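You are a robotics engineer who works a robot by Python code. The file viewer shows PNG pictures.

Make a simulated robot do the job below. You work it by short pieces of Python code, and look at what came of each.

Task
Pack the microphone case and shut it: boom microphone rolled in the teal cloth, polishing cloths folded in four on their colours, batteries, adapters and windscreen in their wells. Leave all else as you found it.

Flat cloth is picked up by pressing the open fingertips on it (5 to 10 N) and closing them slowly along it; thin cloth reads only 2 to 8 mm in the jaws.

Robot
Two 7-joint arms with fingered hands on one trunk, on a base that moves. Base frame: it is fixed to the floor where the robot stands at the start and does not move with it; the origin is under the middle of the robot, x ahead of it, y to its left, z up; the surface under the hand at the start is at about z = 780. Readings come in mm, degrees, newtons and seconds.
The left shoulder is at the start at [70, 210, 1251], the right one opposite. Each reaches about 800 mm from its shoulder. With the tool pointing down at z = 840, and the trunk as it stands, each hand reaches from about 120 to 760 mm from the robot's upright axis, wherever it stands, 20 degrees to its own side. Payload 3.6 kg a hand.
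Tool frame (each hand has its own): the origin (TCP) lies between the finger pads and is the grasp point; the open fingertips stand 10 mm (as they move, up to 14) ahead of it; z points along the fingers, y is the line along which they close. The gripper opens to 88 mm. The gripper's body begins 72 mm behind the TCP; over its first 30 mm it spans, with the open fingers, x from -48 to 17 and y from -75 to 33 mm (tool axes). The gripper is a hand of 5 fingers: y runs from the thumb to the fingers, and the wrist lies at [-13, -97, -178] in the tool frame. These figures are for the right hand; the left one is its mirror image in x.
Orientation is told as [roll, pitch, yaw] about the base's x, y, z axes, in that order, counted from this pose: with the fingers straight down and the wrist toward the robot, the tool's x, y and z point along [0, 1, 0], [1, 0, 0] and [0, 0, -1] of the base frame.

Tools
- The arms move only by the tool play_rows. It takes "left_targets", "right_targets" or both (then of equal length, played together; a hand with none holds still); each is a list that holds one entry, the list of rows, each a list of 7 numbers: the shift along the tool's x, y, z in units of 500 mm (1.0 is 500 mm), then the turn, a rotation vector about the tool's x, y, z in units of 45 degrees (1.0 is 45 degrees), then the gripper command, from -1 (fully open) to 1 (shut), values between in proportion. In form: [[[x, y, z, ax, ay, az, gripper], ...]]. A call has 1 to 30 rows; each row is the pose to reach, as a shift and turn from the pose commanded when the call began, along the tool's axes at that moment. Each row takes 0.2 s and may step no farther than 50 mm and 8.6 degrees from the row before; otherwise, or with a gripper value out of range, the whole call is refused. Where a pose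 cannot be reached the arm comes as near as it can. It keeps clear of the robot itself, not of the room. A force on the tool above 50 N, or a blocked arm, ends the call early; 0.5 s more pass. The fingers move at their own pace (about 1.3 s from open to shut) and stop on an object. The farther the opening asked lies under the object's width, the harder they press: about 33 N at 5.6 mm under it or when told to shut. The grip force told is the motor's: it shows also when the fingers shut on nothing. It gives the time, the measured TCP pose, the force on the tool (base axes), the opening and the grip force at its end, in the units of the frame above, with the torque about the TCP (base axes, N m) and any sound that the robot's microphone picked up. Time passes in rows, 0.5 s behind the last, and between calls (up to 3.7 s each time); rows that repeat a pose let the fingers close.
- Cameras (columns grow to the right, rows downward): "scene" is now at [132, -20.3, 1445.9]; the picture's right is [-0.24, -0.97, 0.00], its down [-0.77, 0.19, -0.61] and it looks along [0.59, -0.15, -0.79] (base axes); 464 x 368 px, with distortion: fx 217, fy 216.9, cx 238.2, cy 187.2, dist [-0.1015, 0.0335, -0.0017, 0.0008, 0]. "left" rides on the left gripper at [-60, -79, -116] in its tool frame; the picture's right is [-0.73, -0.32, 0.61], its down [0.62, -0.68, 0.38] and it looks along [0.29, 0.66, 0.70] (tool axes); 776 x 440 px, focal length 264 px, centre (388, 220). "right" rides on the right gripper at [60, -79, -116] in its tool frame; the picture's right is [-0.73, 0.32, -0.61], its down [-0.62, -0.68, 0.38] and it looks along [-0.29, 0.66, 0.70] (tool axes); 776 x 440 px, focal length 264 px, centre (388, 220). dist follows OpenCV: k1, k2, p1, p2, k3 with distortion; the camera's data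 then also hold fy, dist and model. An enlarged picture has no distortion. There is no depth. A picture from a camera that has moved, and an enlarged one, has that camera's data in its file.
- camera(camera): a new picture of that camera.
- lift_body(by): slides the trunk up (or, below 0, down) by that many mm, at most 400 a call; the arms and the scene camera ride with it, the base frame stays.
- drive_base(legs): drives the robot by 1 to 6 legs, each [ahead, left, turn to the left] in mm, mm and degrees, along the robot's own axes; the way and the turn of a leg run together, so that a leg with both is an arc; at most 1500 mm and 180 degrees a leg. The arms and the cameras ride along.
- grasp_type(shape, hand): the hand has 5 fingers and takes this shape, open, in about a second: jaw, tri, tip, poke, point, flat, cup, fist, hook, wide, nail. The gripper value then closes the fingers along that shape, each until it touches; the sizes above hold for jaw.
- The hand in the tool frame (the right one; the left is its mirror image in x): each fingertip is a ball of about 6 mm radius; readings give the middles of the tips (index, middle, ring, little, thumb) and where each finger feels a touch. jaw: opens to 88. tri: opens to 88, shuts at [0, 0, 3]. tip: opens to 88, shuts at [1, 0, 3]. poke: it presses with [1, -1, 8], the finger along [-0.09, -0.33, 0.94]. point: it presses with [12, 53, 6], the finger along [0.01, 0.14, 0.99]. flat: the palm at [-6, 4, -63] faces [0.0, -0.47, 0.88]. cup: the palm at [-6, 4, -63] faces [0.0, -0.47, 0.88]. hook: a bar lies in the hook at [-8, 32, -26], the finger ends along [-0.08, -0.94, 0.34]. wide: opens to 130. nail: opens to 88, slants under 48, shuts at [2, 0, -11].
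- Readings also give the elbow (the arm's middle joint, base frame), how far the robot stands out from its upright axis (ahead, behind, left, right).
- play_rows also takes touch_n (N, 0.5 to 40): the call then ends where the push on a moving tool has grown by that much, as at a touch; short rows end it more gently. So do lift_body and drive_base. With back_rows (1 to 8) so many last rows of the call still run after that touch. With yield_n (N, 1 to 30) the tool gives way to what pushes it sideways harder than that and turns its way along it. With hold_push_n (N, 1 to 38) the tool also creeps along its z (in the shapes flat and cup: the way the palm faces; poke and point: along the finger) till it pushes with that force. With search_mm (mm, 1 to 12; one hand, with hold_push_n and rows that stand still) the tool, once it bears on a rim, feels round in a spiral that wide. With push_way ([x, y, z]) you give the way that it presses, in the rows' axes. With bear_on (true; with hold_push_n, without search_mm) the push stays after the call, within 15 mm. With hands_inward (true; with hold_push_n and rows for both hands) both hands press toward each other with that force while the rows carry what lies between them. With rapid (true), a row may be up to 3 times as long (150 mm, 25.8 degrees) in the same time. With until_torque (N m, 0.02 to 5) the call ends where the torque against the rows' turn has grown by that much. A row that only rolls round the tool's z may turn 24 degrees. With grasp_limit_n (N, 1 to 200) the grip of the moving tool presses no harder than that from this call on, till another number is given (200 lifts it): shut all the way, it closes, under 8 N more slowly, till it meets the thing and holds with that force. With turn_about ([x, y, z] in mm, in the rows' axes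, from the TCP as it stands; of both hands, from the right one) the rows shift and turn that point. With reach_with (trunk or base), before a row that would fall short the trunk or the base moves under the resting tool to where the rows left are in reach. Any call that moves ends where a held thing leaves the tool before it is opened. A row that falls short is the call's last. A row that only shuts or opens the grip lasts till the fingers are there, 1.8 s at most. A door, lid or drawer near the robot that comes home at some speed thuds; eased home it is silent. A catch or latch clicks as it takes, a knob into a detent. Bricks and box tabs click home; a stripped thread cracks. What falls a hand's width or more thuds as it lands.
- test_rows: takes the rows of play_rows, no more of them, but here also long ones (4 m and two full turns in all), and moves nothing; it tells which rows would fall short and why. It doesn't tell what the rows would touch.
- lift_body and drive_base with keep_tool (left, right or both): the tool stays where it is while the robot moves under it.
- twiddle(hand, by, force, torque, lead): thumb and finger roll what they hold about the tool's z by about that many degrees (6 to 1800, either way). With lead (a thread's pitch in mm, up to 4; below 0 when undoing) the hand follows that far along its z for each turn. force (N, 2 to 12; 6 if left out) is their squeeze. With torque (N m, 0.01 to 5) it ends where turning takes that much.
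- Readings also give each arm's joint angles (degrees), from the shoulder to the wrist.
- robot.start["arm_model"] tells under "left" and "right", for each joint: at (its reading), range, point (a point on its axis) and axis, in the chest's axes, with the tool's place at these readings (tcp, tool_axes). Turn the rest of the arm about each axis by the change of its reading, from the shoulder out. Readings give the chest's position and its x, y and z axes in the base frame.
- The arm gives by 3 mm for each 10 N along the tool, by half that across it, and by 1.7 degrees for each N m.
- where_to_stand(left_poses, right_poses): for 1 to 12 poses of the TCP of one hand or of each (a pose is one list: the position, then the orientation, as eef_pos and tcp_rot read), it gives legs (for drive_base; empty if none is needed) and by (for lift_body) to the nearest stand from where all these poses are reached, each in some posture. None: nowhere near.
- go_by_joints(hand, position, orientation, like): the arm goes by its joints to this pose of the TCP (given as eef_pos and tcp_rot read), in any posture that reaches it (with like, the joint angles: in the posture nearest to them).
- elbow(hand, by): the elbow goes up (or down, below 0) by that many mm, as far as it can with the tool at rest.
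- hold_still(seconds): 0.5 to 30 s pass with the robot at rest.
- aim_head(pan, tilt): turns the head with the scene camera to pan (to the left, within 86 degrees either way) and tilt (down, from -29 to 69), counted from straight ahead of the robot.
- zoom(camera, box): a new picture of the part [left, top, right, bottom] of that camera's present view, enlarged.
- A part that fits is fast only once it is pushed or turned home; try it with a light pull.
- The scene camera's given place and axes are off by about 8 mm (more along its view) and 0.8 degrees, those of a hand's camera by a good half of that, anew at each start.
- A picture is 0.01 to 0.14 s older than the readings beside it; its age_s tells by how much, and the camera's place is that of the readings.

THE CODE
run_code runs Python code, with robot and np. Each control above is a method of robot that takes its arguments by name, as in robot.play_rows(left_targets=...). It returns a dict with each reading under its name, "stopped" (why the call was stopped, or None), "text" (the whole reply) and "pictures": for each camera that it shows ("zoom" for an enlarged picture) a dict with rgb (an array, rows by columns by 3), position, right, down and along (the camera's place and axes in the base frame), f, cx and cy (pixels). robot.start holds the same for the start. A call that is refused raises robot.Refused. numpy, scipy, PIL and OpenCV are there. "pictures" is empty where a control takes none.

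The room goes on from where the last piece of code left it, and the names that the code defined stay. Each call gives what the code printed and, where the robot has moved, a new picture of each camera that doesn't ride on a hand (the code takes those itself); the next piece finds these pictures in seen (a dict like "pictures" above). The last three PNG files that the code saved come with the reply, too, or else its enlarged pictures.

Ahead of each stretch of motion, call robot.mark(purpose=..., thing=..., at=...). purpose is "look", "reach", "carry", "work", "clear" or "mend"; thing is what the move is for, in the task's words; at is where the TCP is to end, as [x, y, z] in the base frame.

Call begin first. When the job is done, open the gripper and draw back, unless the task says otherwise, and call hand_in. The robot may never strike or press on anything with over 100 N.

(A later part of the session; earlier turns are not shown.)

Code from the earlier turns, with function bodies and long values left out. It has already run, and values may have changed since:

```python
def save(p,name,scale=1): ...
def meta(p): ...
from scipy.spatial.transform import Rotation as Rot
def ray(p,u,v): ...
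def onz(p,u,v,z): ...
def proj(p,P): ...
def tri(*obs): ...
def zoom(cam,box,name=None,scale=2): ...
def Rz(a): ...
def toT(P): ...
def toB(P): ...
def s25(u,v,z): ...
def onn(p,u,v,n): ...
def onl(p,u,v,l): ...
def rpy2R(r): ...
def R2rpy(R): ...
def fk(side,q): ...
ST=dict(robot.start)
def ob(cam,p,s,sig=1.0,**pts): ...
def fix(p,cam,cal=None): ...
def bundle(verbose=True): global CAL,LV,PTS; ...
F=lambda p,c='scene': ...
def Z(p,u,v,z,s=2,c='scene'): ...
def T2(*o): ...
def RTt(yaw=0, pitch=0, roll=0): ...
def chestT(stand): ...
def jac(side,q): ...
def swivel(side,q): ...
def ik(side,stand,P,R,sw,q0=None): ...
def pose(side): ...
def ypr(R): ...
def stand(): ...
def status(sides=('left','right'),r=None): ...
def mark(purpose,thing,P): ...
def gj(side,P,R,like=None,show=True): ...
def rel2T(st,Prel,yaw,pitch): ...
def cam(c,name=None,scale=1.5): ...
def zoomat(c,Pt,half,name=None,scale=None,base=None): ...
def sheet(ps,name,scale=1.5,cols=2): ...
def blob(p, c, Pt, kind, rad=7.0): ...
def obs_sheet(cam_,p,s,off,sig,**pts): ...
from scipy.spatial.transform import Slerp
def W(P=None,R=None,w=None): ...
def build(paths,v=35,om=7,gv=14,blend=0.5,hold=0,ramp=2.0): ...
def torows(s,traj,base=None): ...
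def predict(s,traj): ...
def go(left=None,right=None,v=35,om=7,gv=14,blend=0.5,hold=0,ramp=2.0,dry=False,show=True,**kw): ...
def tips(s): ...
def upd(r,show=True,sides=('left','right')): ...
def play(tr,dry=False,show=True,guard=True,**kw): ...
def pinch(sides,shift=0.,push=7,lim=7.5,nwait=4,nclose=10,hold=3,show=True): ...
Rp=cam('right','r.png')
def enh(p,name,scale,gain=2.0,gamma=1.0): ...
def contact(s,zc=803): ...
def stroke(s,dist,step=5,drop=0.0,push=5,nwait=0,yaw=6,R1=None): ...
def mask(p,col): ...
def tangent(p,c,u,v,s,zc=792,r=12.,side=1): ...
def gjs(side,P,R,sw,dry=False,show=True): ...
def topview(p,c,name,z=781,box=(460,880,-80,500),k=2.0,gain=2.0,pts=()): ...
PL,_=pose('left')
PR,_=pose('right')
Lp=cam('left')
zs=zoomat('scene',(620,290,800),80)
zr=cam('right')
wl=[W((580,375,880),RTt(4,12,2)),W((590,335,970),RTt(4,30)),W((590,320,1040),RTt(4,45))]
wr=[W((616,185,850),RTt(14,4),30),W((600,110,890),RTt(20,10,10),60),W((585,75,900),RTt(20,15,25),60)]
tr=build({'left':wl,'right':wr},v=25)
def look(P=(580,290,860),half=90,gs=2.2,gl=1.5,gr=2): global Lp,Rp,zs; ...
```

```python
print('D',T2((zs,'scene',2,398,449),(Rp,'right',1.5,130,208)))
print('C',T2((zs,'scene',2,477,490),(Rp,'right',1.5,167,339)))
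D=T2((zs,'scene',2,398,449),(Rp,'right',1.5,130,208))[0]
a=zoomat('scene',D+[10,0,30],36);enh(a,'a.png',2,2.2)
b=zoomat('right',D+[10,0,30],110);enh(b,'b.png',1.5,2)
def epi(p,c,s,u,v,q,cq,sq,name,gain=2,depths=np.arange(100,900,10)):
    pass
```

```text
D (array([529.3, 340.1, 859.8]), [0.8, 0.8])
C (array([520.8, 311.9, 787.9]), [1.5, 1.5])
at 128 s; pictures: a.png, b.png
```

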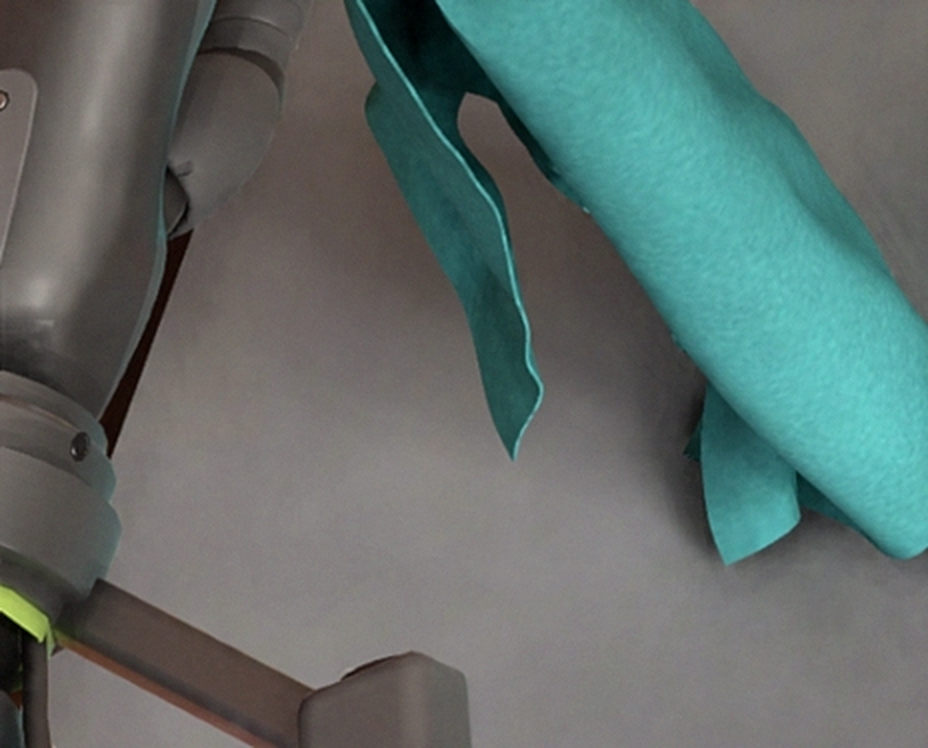

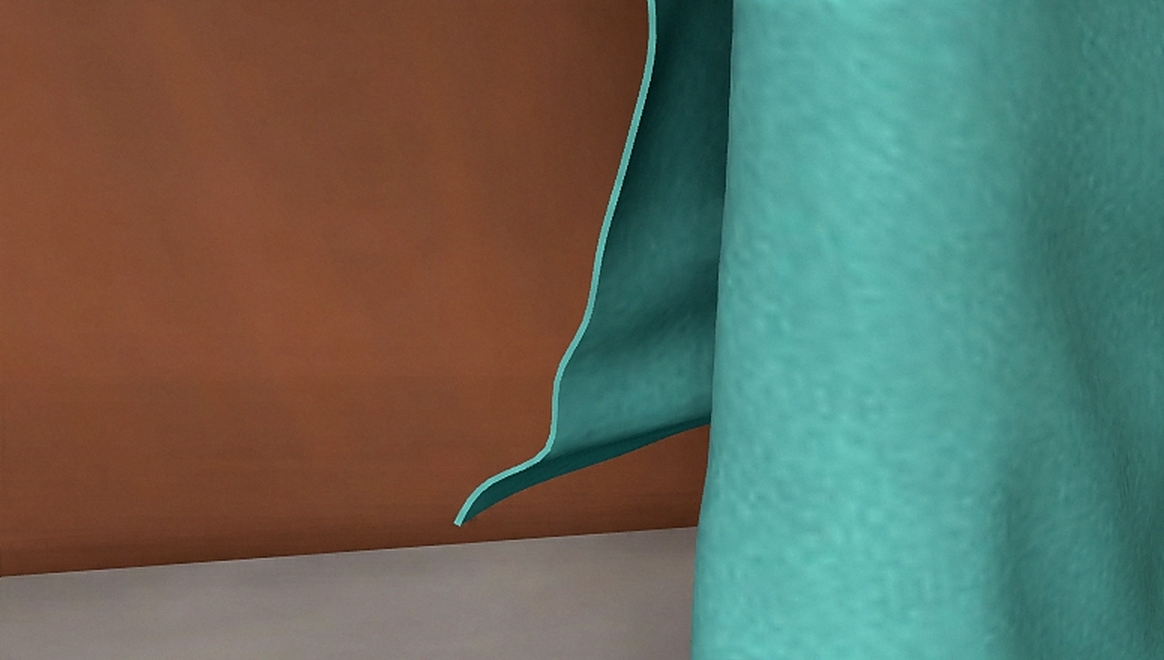

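```python
def curve3(p,c,s,pts,q,cq,sq,poly):
    poly=np.array(poly,float);t=np.linspace(0,len(poly)-1,200);D_=np.stack([np.interp(t,range(len(poly)),poly[:,j]) for j in(0,1)],1)
    fp,fq=fix(p,c),fix(q,cq);out=[];j0=0
    rays=[ray(fq,u/sq,v/sq) for u,v in D_]
    for u,v in pts:
        o,d=ray(fp,u/s,v/s);e=[abs((o2-o)@np.cross(d,d2))/np.linalg.norm(np.cross(d,d2)) for o2,d2 in rays]
        j=j0+int(np.argmin(e[j0:]));X,_=tri((fp,u/s,v/s),(fq,*(D_[j]/sq)));out.append(np.r_[toT(X),e[j]]);j0=j
    return np.array(out)
print(curve3(a,'scene',2,[(513,458),(522,425),(541,392),(528,360),(520,300),(500,215)],b,'right',1.5,[(460,523),(485,485),(548,452),(556,385),(587,315),(610,215),(650,60),(652,0)]))
print(curve3(a,'scene',2,[(513,458),(495,420),(485,380),(462,295)],b,'right',1.5,[(460,523),(520,488),(620,455),(708,424)]))
def Ryz(y,z):
    z=np.array(z,float);z/=np.linalg.norm(z);y=np.array(y,float);y=y-z*(y@z);y/=np.linalg.norm(y);return np.array([np.cross(y,z),y,z]).T
for nm,R in dict(a=RTt(75,0,-35),b=RTt(60,10,-30),c=RTt(50,20,0),d=RTt(70,20,-20),e=RTt(30,60,0)).items():
    for sw in(20,60):
        q,e,E,s=ik('right',stand(),(540,342,866),R,sw,ST['right_joint angles']);print(nm,'y',R[:,1].round(2),'z',R[:,2].round(2),'wrist',(np.array((540,342,866))+R@[-13,-97,-178]).round(),q.round(),round(e,1),E.round())
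```

```text
[[529.1 340.6 859.1   2.6]
 [533.1 337.4 865.8   0.1]
 [538.5 331.7 873.1   0.2]
 [543.2 332.8 881.4   0. ]
 [550.5 328.9 901.5   0. ]
 [559.8 324.9 929.9   0.2]]
[[529.1 340.6 859.1   2.6]
 [536.1 347.2 859.1   0. ]
 [544.6 351.3 861.    0.1]
 [563.8 362.  862.4   0.1]]
a y [0.3 1.  0. ] z [ 0.6 -0.1 -0.8] wrist [ 427.  272. 1019.] [ 20. -15. -77.  74. -25. -65.  13.] 0.0 [ 424.  -20. 1032.]
a y [0.3 1.  0. ] z [ 0.6 -0.1 -0.8] wrist [ 427.  272. 1019.] [  44.  -16. -104.   74.   -3.  -71.   38.] 0.0 [ 511.    1. 1090.]
b y [0.5 0.8 0.2] z [ 0.5 -0.1 -0.8] wrist [ 411.  274. 1007.] [ 19. -16. -80.  71. -35. -68.  35.] 0.0 [ 417.  -17. 1032.]
b y [0.5 0.8 0.2] z [ 0.5 -0.1 -0.8] wrist [ 411.  274. 1007.] [  43.  -17. -106.   71.   -9.  -77.   58.] 0.0 [ 501.    7. 1087.]
c y [0.6 0.7 0.3] z [ 0.2  0.3 -0.9] wrist [ 452.  217. 1000.] [ 18.  -5. -74.  83. -26. -50.  52.] 0.0 [ 429.  -74. 1014.]
c y [0.6 0.7 0.3] z [ 0.2  0.3 -0.9] wrist [ 452.  217. 1000.] [  43.   -4. -103.   83.  -14.  -59.   83.] 0.0 [ 531.  -54. 1075.]
d y [0.3 0.9 0.3] z [ 0.4  0.2 -0.9] wrist [443. 218. 994.] [ 17.  -5. -75.  82. -29. -47.  33.] 0.0 [ 426.  -73. 1013.]
d y [0.3 0.9 0.3] z [ 0.4  0.2 -0.9] wrist [443. 218. 994.] [  43.   -5. -104.   82.  -18.  -58.   63.] 0.0 [ 527.  -51. 1073.]
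e y [0.4 0.2 0.9] z [ 0.8  0.4 -0.5] wrist [371. 229. 871.] [ 14. -17. -88.  46. -94. -71. 121.] 0.0 [ 384.  -19. 1024.]
e y [0.4 0.2 0.9] z [ 0.8  0.4 -0.5] wrist [371. 229. 871.] [  24.  -19. -109.   46.  -70.  -81.  122.] 0.8 [ 419.   -5. 1039.]
at 128 s; pictures: none, as the robot has not moved
```

```python
G=np.array([542.,342.,867.]);RG=Ryz((-0.25,0.68,0.65),(0.78,0.55,-0.28));print(RG.round(2),ypr(RG))
print('wrist',G+RG@[-13,-97,-178],'cam',G+RG@[60,-79,-116])
wr=[W((520,170,900),Slerp([0,1],Rot.from_matrix([pose('right')[1],RG]))(0.6).as_matrix(),50),W(G-RG[:,2]*50,RG,40)]
tr=build({'right':wr},v=30);t=play(tr,dry=True)
tr2=build({'right':wr+[W(G,RG,40)]},v=30);t=play(tr2,dry=True)
for P,R,w in tr2['right'][::2]: print(P.round(),'wrist',(P+R@[-13,-97,-178]).round(),'cam',(P+R@[60,-79,-116]).round(),'thumb',(P+R@[0,-w/2-6,3]).round())
```

```text
[[-0.6 -0.2  0.8]
 [ 0.5  0.7  0.6]
 [-0.7  0.7 -0.3]] [110.   41.8 -67.8]
wrist [434.4 169.8 861.4] cam [437.2 249.6 805.6]
15 rows; reach ok
  right elbow l range -323.0 -123.0 end elb [ 381. -123.  996.] sw 12.0 maxerr 0.0 q [   7.    2.  -77.   72. -128.  -39.   93.]
17 rows; reach ok
  right elbow l range -323.0 -82.0 end elb [ 408.  -82. 1007.] sw 21.0 maxerr 0.0 q [  14.   -4.  -78.   58. -129.  -42.  101.]
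[581.  78. 900.] wrist [ 484.  -50. 1023.] cam [ 474.   44. 1003.] thumb [549.  67. 887.]
[567.  99. 900.] wrist [ 457.  -33. 1008.] cam [445.  60. 983.] thumb [540.  86. 883.]
[551. 123. 900.] wrist [430. -14. 989.] cam [417.  77. 957.] thumb [530. 108. 879.]
[535. 147. 900.] wrist [408.   4. 968.] cam [396.  93. 929.] thumb [521. 130. 876.]
[521. 174. 899.] wrist [392.  24. 945.] cam [382. 110. 900.] thumb [514. 156. 875.]
[513. 226. 893.] wrist [388.  67. 917.] cam [383. 151. 867.] thumb [513. 208. 870.]
[507. 280. 886.] wrist [391. 113. 891.] cam [390. 195. 837.] thumb [513. 263. 865.]
[519. 326. 875.] wrist [412. 153. 870.] cam [414. 233. 814.] thumb [528. 309. 857.]
[542. 342. 867.] wrist [434. 170. 861.] cam [437. 250. 806.] thumb [551. 325. 849.]
at 128 s; pictures: scene
```

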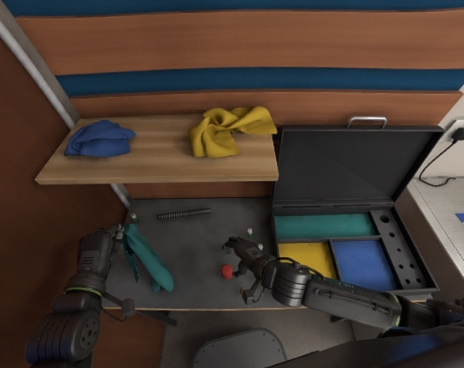

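```python
mark('mend','teal cloth',G)
r=play(tr)
look((540,320,870),60)
print(tips('right').round())
```

```text
t=132.6 R P [505.7 314.6 879.8] ypr [110.2  41.9 -68.4] w 40.7 gf 0.0 F [0.2 0.9 0.1] elb [ 390. -125.  999.] sw 15 q [8, 2, -80, 71, -125, -41, 92]
[[498. 336. 893.]
 [506. 330. 902.]
 [511. 322. 914.]
 [511. 312. 926.]
 [515. 297. 861.]]
at 133 s; pictures: scene, l.png, s.png, r.png
```

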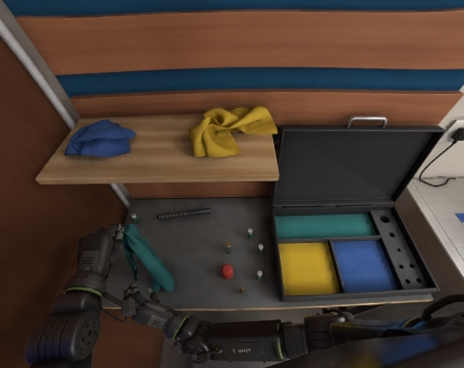

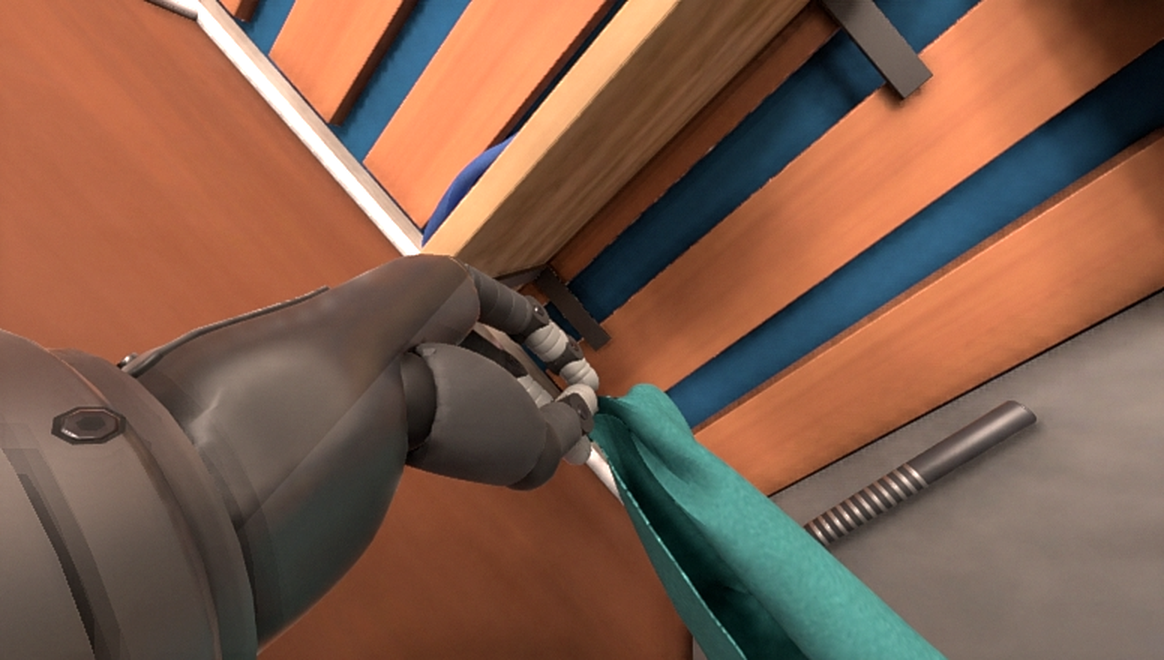

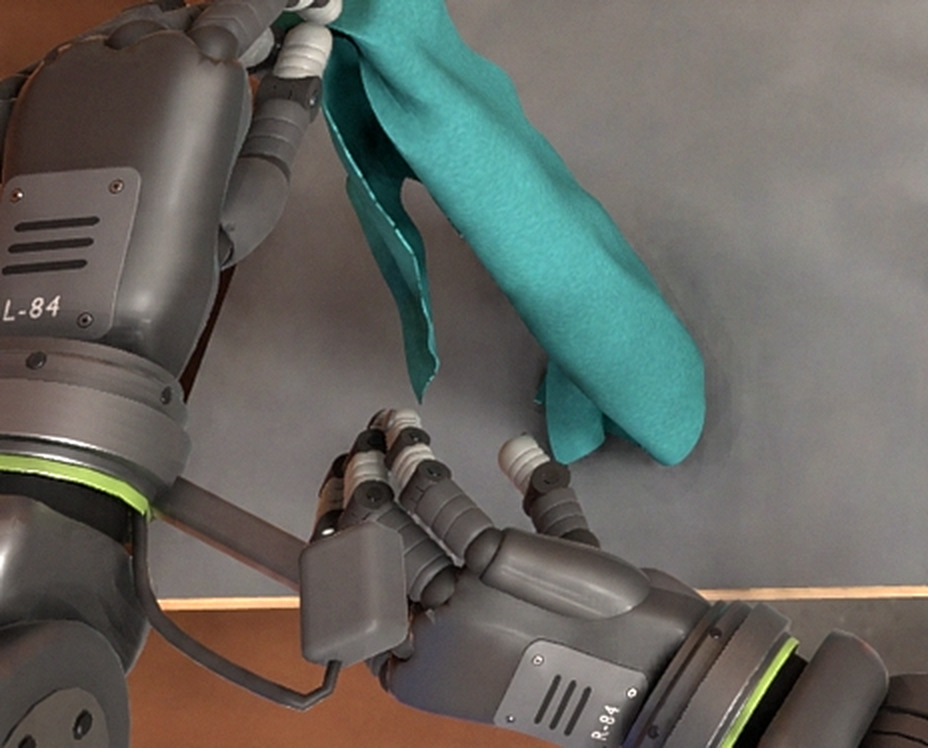

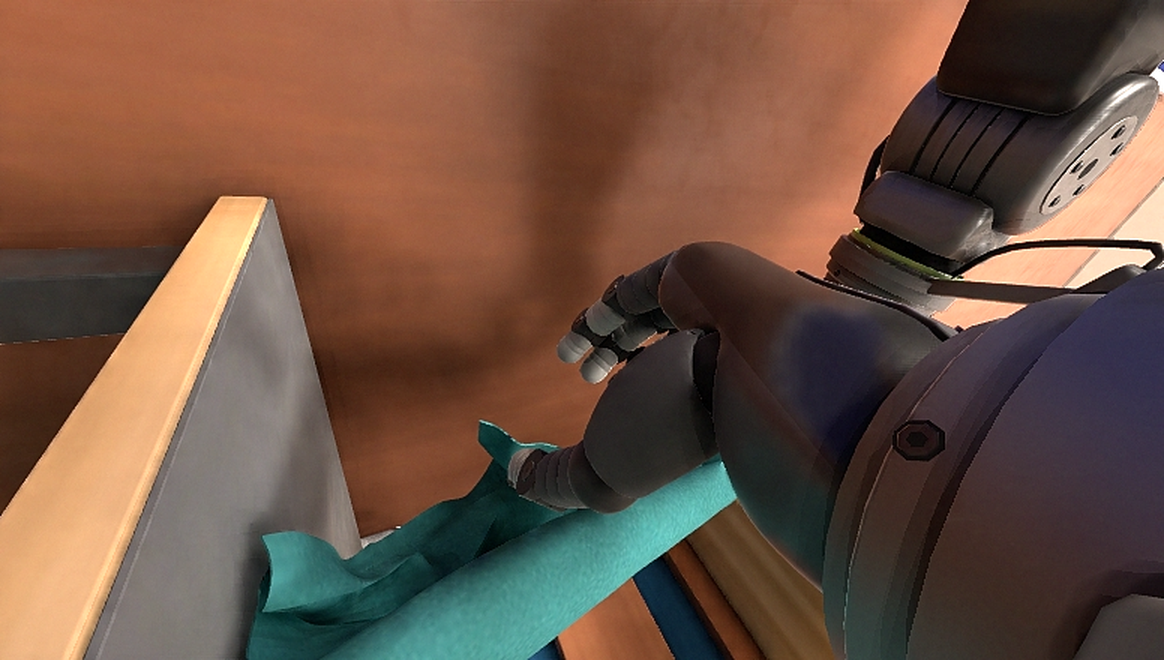

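```python
D,e=T2((zs,'scene',2,420,403),(Rp,'right',1.5,480,420));print(D,e)
G=D+[14,2,8]
r=go(right=[W(G,RG,40)],v=12,show=False)
r=go(right=[W(None,None,0)],gv=15,hold=2,grasp_limit_n=14)
print(ST['right_fingertips'])
look((540,320,870),50)
```

```text
[530.7 345.8 853.1] [2.6, 2.6]
  extra {'left_mean force': [-0.13, -0.04, -0.17], 'right_mean force': [-0.23, 0.02, 0.01]}
 t=137.7 R P [542.6 348.3 861.2] ypr [109.6  41.5 -67.5] w 2.3 gf 13.9 F [-0.  -1.2 -0.3] elb [ 418.  -72. 1015.] sw 27 q [16, -6, -83, 55, -123, -45, 100]
[[5.2, 4.2, 3.8], [-10.0, 5.3, 2.1], [-22.6, 1.4, 1.1], [-36.0, 3.2, -10.3], [-0.8, 0.0, -0.6]]
at 139 s; pictures: scene, l.png, s.png, r.png
```

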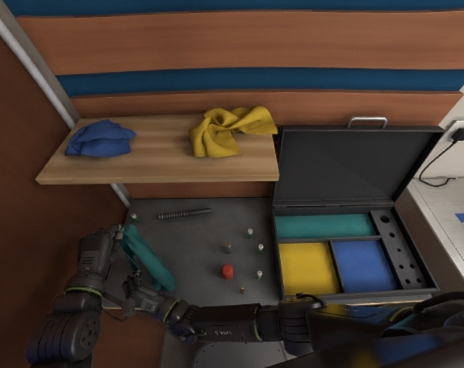

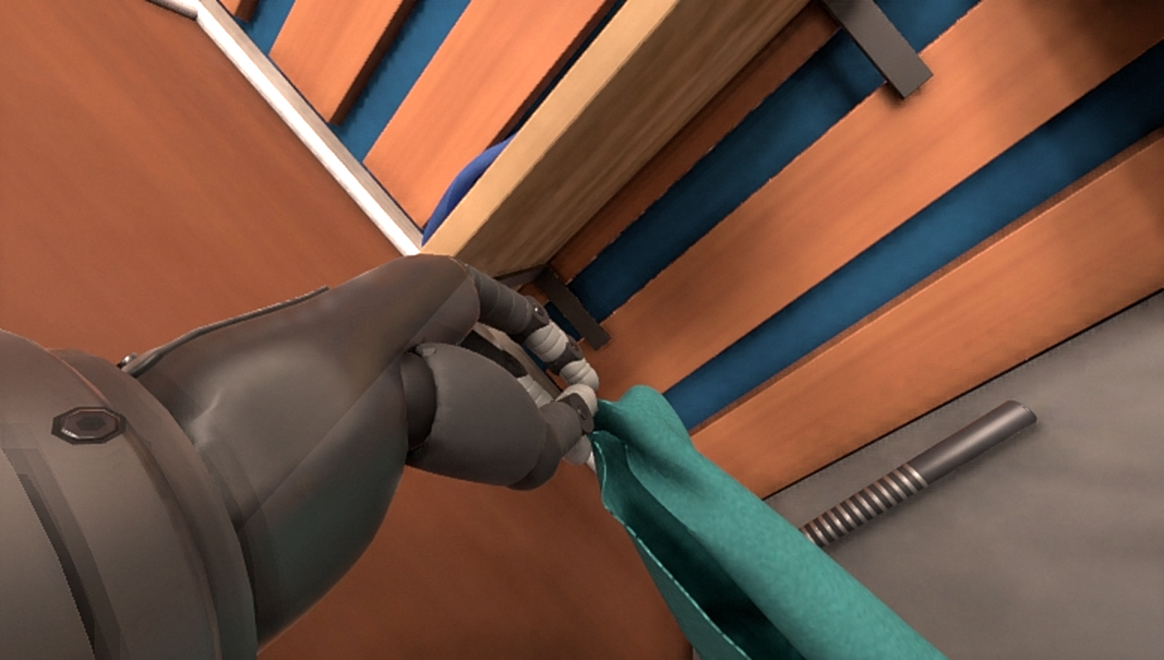

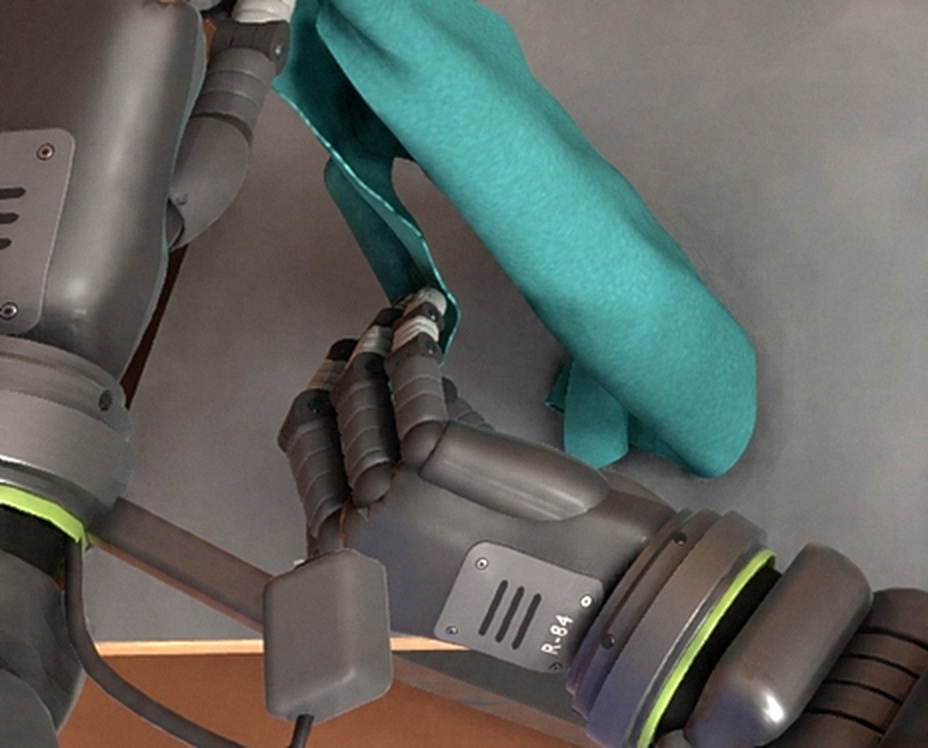

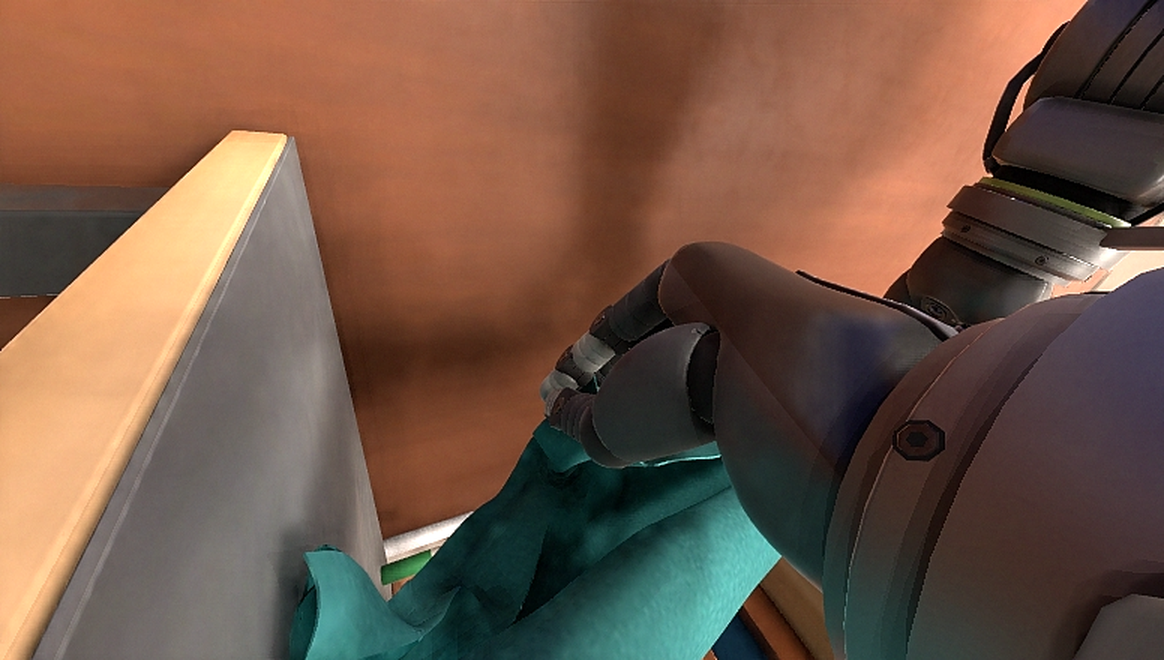

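```python
st=stand()
for dz in(0,95):
    s2=(st[0],st[1],st[2],st[3]+dz)
    for side,P,R in[('left',(515,400,1065),RTt(0,30)),('left',(515,400,1065),RTt(0,15)),('left',(515,400,1065),RTt(-15,20)),('right',(515,200,1065),RTt(50,25)),('right',(515,200,1065),RTt(65,35,-20)),('right',(515,200,1065),RTt(40,35))]:
        for sw in((0,20) if side=='left' else (30,55)):
            q,e,E,s=ik(side,s2,P,R,sw,ST[side+'_joint angles']);print(dz,side,ypr(R).round(),'wrist',(np.array(P)+R@[13 if side=='left' else -13,-97,-178]).round(),q.round(),round(e,1),E.round(),round(s))
```

```text
0 left [ 0. 30.  0.] wrist [ 342.  413. 1171.] [-13.  -7.  44. 144.  55. -81. -39.] 17.6 [208. 230. 996.] 4
0 left [ 0. 30.  0.] wrist [ 342.  413. 1171.] [-22.   4.  38. 144.  57. -68. -31.] 17.6 [ 149.  275. 1009.] 20
0 left [ 0. 15.  0.] wrist [ 375.  413. 1212.] [-18.  22.  30. 144.  48. -81.  -8.] 21.2 [ 163.  371. 1026.] 30
0 left [ 0. 15.  0.] wrist [ 375.  413. 1212.] [-18.  22.  30. 144.  49. -81.  -8.] 21.2 [ 162.  373. 1027.] 30
0 left [-15.  20.   0.] wrist [ 372.  452. 1199.] [-19.  19.  36. 142.  64. -81. -25.] 0.8 [ 157.  357. 1023.] 28
0 left [-15.  20.   0.] wrist [ 372.  452. 1199.] [-19.  19.  36. 142.  64. -81. -25.] 0.2 [ 157.  358. 1023.] 29
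0 right [50. 25.  0.] wrist [ 420.   67. 1185.] [ 10.  10. -65. 141. -17. -81.  29.] 1.9 [ 416. -163. 1001.] 15
0 right [50. 25.  0.] wrist [ 420.   67. 1185.] [ 14.  12. -67. 140. -16. -81.  33.] 4.9 [ 435. -170. 1007.] 20
0 right [ 65.  35. -20.] wrist [ 396.   59. 1150.] [ 22.  19. -82. 139. -33. -75.  35.] 0.0 [ 472. -193. 1023.] 30
0 right [ 65.  35. -20.] wrist [ 396.   59. 1150.] [ 34.  20. -91. 139. -31. -81.  45.] 1.0 [ 524. -186. 1053.] 43
0 right [40. 35. -0.] wrist [ 384.   73. 1155.] [ 15.  14. -79. 138. -39. -81.  48.] 0.5 [ 437. -174. 1007.] 21
0 right [40. 35. -0.] wrist [ 384.   73. 1155.] [ 16.  14. -79. 138. -38. -81.  49.] 2.0 [ 441. -175. 1009.] 22
95 left [ 0. 30.  0.] wrist [ 342.  413. 1171.] [-19. -18.  43. 134.  56. -71. -59.] 0.0 [ 194.  169. 1106.] 0
95 left [ 0. 30.  0.] wrist [ 342.  413. 1171.] [-30.  -4.  32. 134.  58. -55. -48.] 0.0 [ 124.  226. 1116.] 20
95 left [ 0. 15.  0.] wrist [ 375.  413. 1212.] [-16. -10.  35. 138.  38. -81. -41.] 0.1 [ 198.  211. 1095.] 2
95 left [ 0. 15.  0.] wrist [ 375.  413. 1212.] [-25.   4.  27. 138.  40. -70. -28.] 0.0 [ 141.  272. 1107.] 20
95 left [-15.  20.   0.] wrist [ 372.  452. 1199.] [-18.  -0.  37. 131.  58. -81. -51.] 0.5 [ 176.  259. 1096.] 14
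95 left [-15.  20.   0.] wrist [ 372.  452. 1199.] [-21.   4.  34. 131.  59. -76. -47.] 0.0 [ 156.  279. 1102.] 20
95 right [50. 25.  0.] wrist [ 420.   67. 1185.] [ 18.  22. -79. 129. -24. -67.  52.] 0.0 [ 457. -215. 1116.] 30
95 right [50. 25.  0.] wrist [ 420.   67. 1185.] [  41.   22. -100.  129.  -21.  -76.   74.] 0.0 [ 551. -194. 1172.] 55
95 right [ 65.  35. -20.] wrist [ 396.   59. 1150.] [ 18.  24. -87. 125. -45. -61.  50.] 0.0 [ 455. -225. 1118.] 30
95 right [ 65.  35. -20.] wrist [ 396.   59. 1150.] [  41.   21. -108.  125.  -41.  -77.   68.] 0.0 [ 546. -191. 1167.] 55
95 right [40. 35. -0.] wrist [ 384.   73. 1155.] [ 20.  21. -90. 124. -46. -73.  70.] 0.0 [ 461. -206. 1116.] 30
95 right [40. 35. -0.] wrist [ 384.   73. 1155.] [  31.   20. -100.  124.  -42.  -81.   78.] 0.8 [ 509. -191. 1138.] 43
at 139 s; pictures: none, as the robot has not moved
```

```python
wl=[W((575,345,1025),RTt(2,38)),W((545,385,995),RTt(0,28)),W((515,400,972),RTt(0,22))]
wr=[W((520,315,885),RG),W((505,245,935),RTt(75,32,-30)),W((515,205,972),RTt(50,25))]
tr=build({'left':wl,'right':wr},v=22,om=6);t=play(tr,dry=True)
if 'short' not in t['text']:
    mark('mend','teal cloth',(515,400,1067))
    r=play(tr,grasp_limit_n=20)
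    if not r['stopped']: upd(robot.lift_body(by=95))
look((520,300,950),110)
```

```text
15 rows; reach ok
  left elbow l range 297.0 406.0 end elb [  64.  406. 1102.] sw 62.0 maxerr 0.0 q [-43.  35.  17. 137.  34. -36.   4.]
  right elbow l range -181.0 -81.0 end elb [ 304. -179.  996.] sw -6.0 maxerr 0.0 q [-12.   8. -53. 129. -21. -55.  16.]
Traceback (most recent call last):
  File "code68", line 7, in <module>
    r=play(tr,grasp_limit_n=20)
  File "code20", line 7, in play
    if o[:,1].max()>ELB: raise RuntimeError(f'left elbow would reach l={o[:,1].max():.0f}')
                         ^^^^^^^^^^^^^^^^^^^^^^^^^^^^^^^^^^^^^^^^^^^^^^^^^^^^^^^^^^^^^^^^^^
RuntimeError: left elbow would reach l=407
at 139 s; pictures: scene
```

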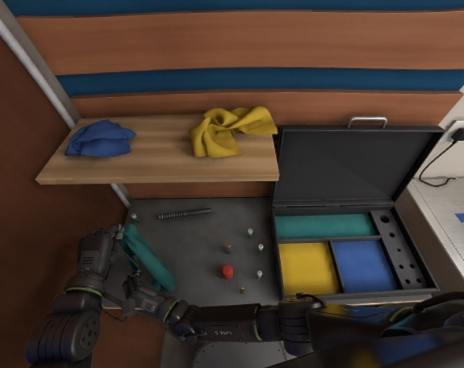

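```python
wl=[W((575,340,1025),RTt(3,38)),W((547,376,995),RTt(3,28)),W((520,390,972),RTt(3,22))]
wr=[W((520,315,885),RG),W((507,238,935),RTt(75,32,-30)),W((520,197,972),RTt(50,25))]
tr=build({'left':wl,'right':wr},v=22,om=6);t=play(tr,dry=True)
if 'short' not in t['text']:
    mark('mend','teal cloth',(520,390,1067))
    r=play(tr,grasp_limit_n=20)
    if not r['stopped']: upd(robot.lift_body(by=95))
look((520,300,950),110)
```

```text
15 rows; reach ok
  left elbow l range 295.0 378.0 end elb [  70.  378. 1079.] sw 52.0 maxerr 0.0 q [-40.  29.  15. 139.  28. -40.   4.]
  right elbow l range -189.0 -81.0 end elb [ 312. -189.  996.] sw -4.0 maxerr 0.1 q [-11.  10. -53. 129. -20. -55.  17.]
STOPPED: stopped in row 3 (left hand): the held thing left the tool; the commanded pose is now the measured one
 t=140.0 L P [ 587.   322.7 1037.3] ypr [ 3.7 43.6  0.2] w 0.0 gf 0.0 F [ 0.7  0.  -0.8] elb [ 110.  298. 1027.] sw 20 q [-31, 13, 2, 141, 12, -29, 0]
 t=140.0 R P [540.5 341.5 864.5] ypr [109.7  41.5 -67.6] w 0.0 gf 20.1 F [-0.6  0.2 -0.2] elb [ 418.  -80. 1009.] sw 26 q [16, -4, -83, 58, -122, -44, 98]
at 141 s; pictures: scene, l.png, s.png, r.png
```

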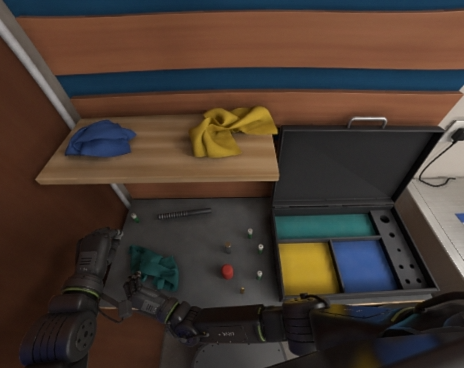

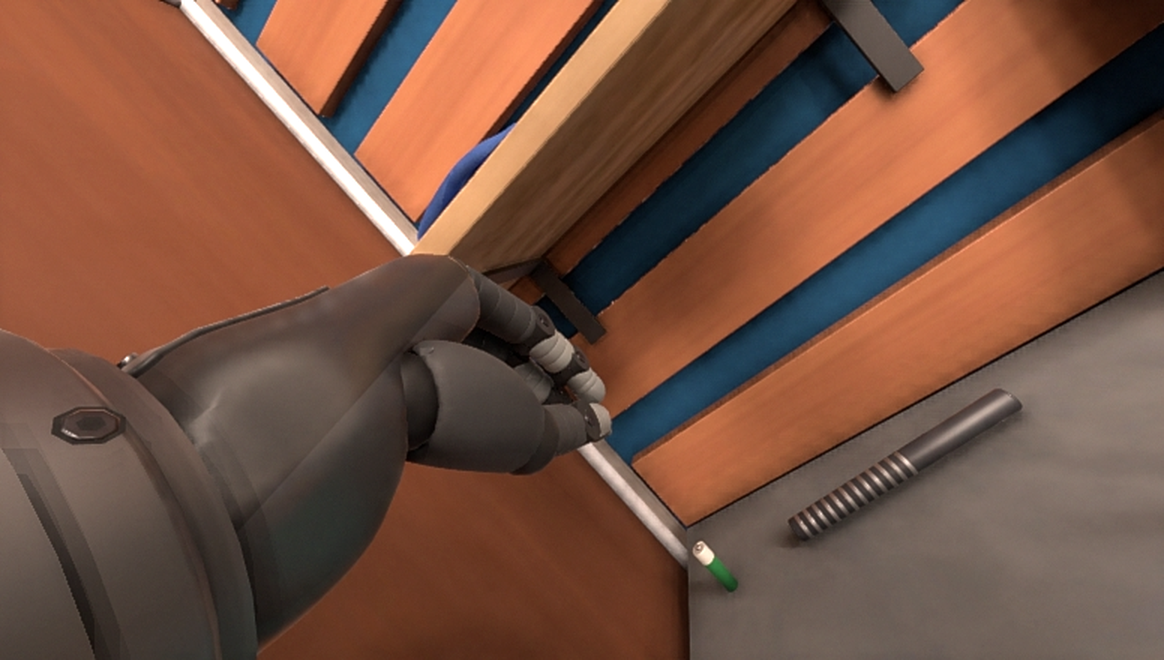

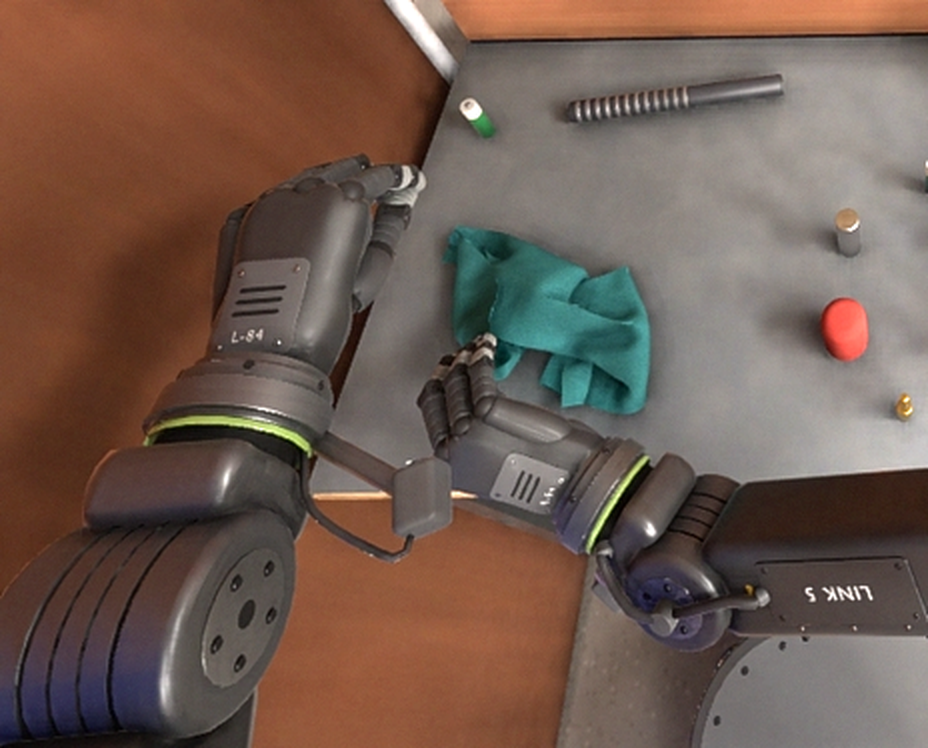

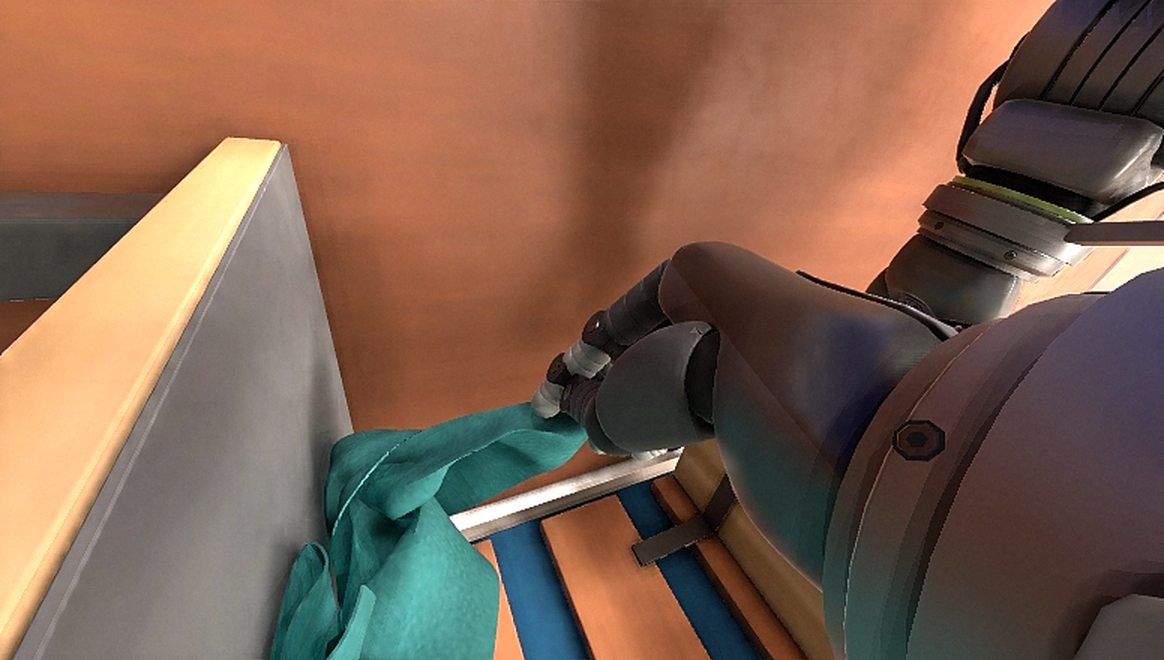

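```python
a=zoomat('scene',(600,350,800),42);enh(a,'a.png',2.5,2.6)
b=zoom('right',[160,230,440,440]);enh(b,'b.png',1.5,2)
print(ST['left_fingertips'],ST['right_fingertips'])
```

```text
[[-5.5, 13.2, 3.0], [9.5, -1.5, 1.8], [22.5, 0.9, 0.2], [36.1, 3.4, -10.6], [-1.0, -1.5, 2.2]] [[7.1, -1.8, 0.2], [-8.7, 5.9, 3.2], [-23.3, -1.1, 0.1], [-34.9, 0.8, -10.8], [0.5, 6.1, -2.4]]
at 141 s; pictures: a.png, b.png
```

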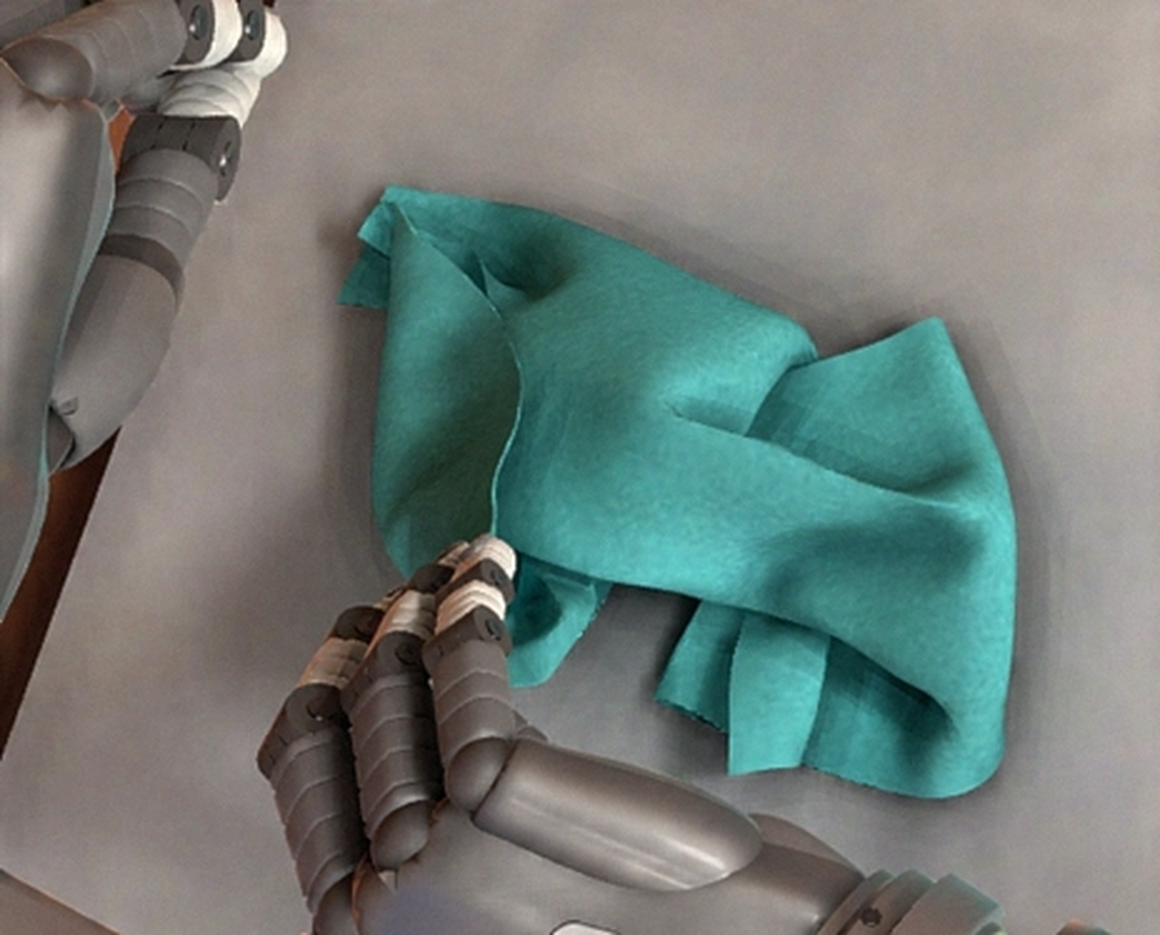

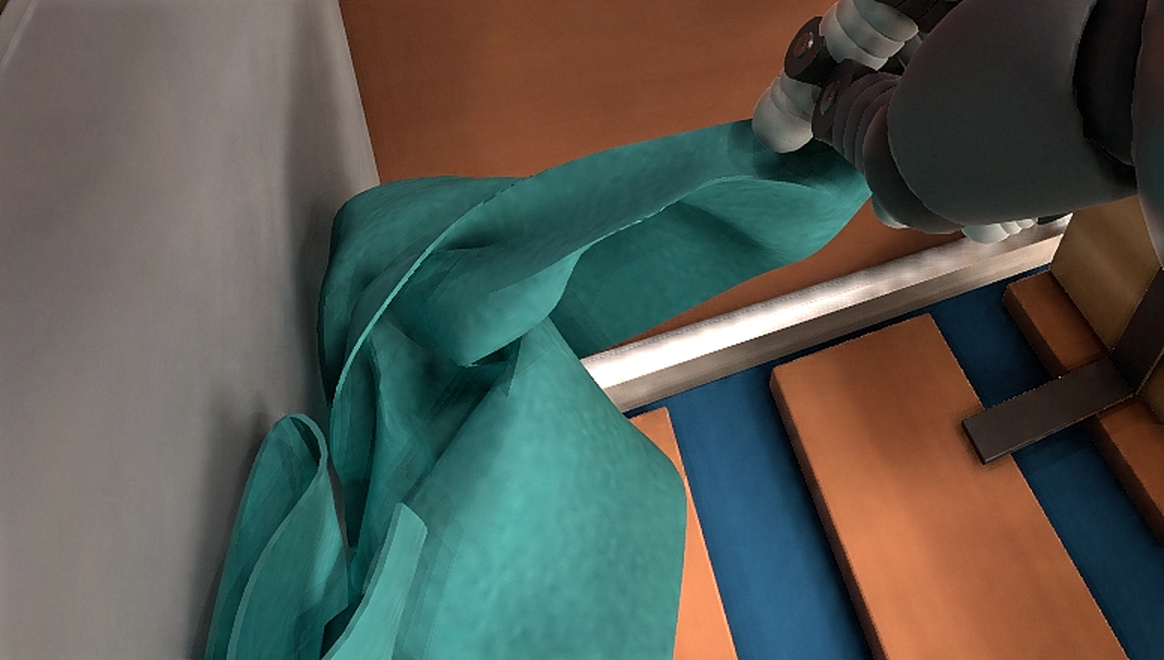

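```python
print(Z(a,338,303,785,2.5),Z(a,390,190,800,2.5),Z(a,360,237,795,2.5))
mark('mend','teal cloth',(645,408,845))
wl=[W((610,350,960),RTt(10,25),40),W((635,400,880),RTt(18,6,6),50),W((640,404,845),RTt(20,3,8),50)]
P,R=pose('right')
wr=[W((528,315,868)),W((520,285,868),RTt(95,38,-52)),W((520,272,866),RTt(90,36,-48))]
tr=build({'left':wl,'right':wr},v=30);t=play(tr,dry=True)
if 'short' not in t['text']: r=play(tr)
look((620,380,800),55)
```

```text
[643.9 435.4 785. ] [668.2 423.1 800. ] [657.6 429.7 795. ]
10 rows; reach ok
  left elbow l range 286.0 298.0 end elb [262. 286. 994.] sw 6.0 maxerr 0.0 q [ -2.   4.   2. 103.  -8. -62.   6.]
  right elbow l range -157.0 -85.0 end elb [ 338. -157.  993.] sw -1.0 maxerr 0.0 q [  -4.    6.  -65.   87. -101.  -25.   66.]
 t=143.7 L P [640.9 404.2 845.4] ypr [19.9  3.2  8. ] w 47.9 gf 0.2 F [-0.5  0.2  1. ] elb [254. 329. 999.] sw 17 q [-2, 13, -6, 103, -6, -63, 16]
 t=143.7 R P [518.3 273.3 866.8] ypr [ 90.1  35.9 -48.1] w 0.0 gf 20.4 F [-0.8 -0.5 -0.5] elb [ 349. -159.  992.] sw 2 q [-2, 7, -68, 87, -98, -28, 66]
at 144 s; pictures: scene, l.png, s.png, r.png
```

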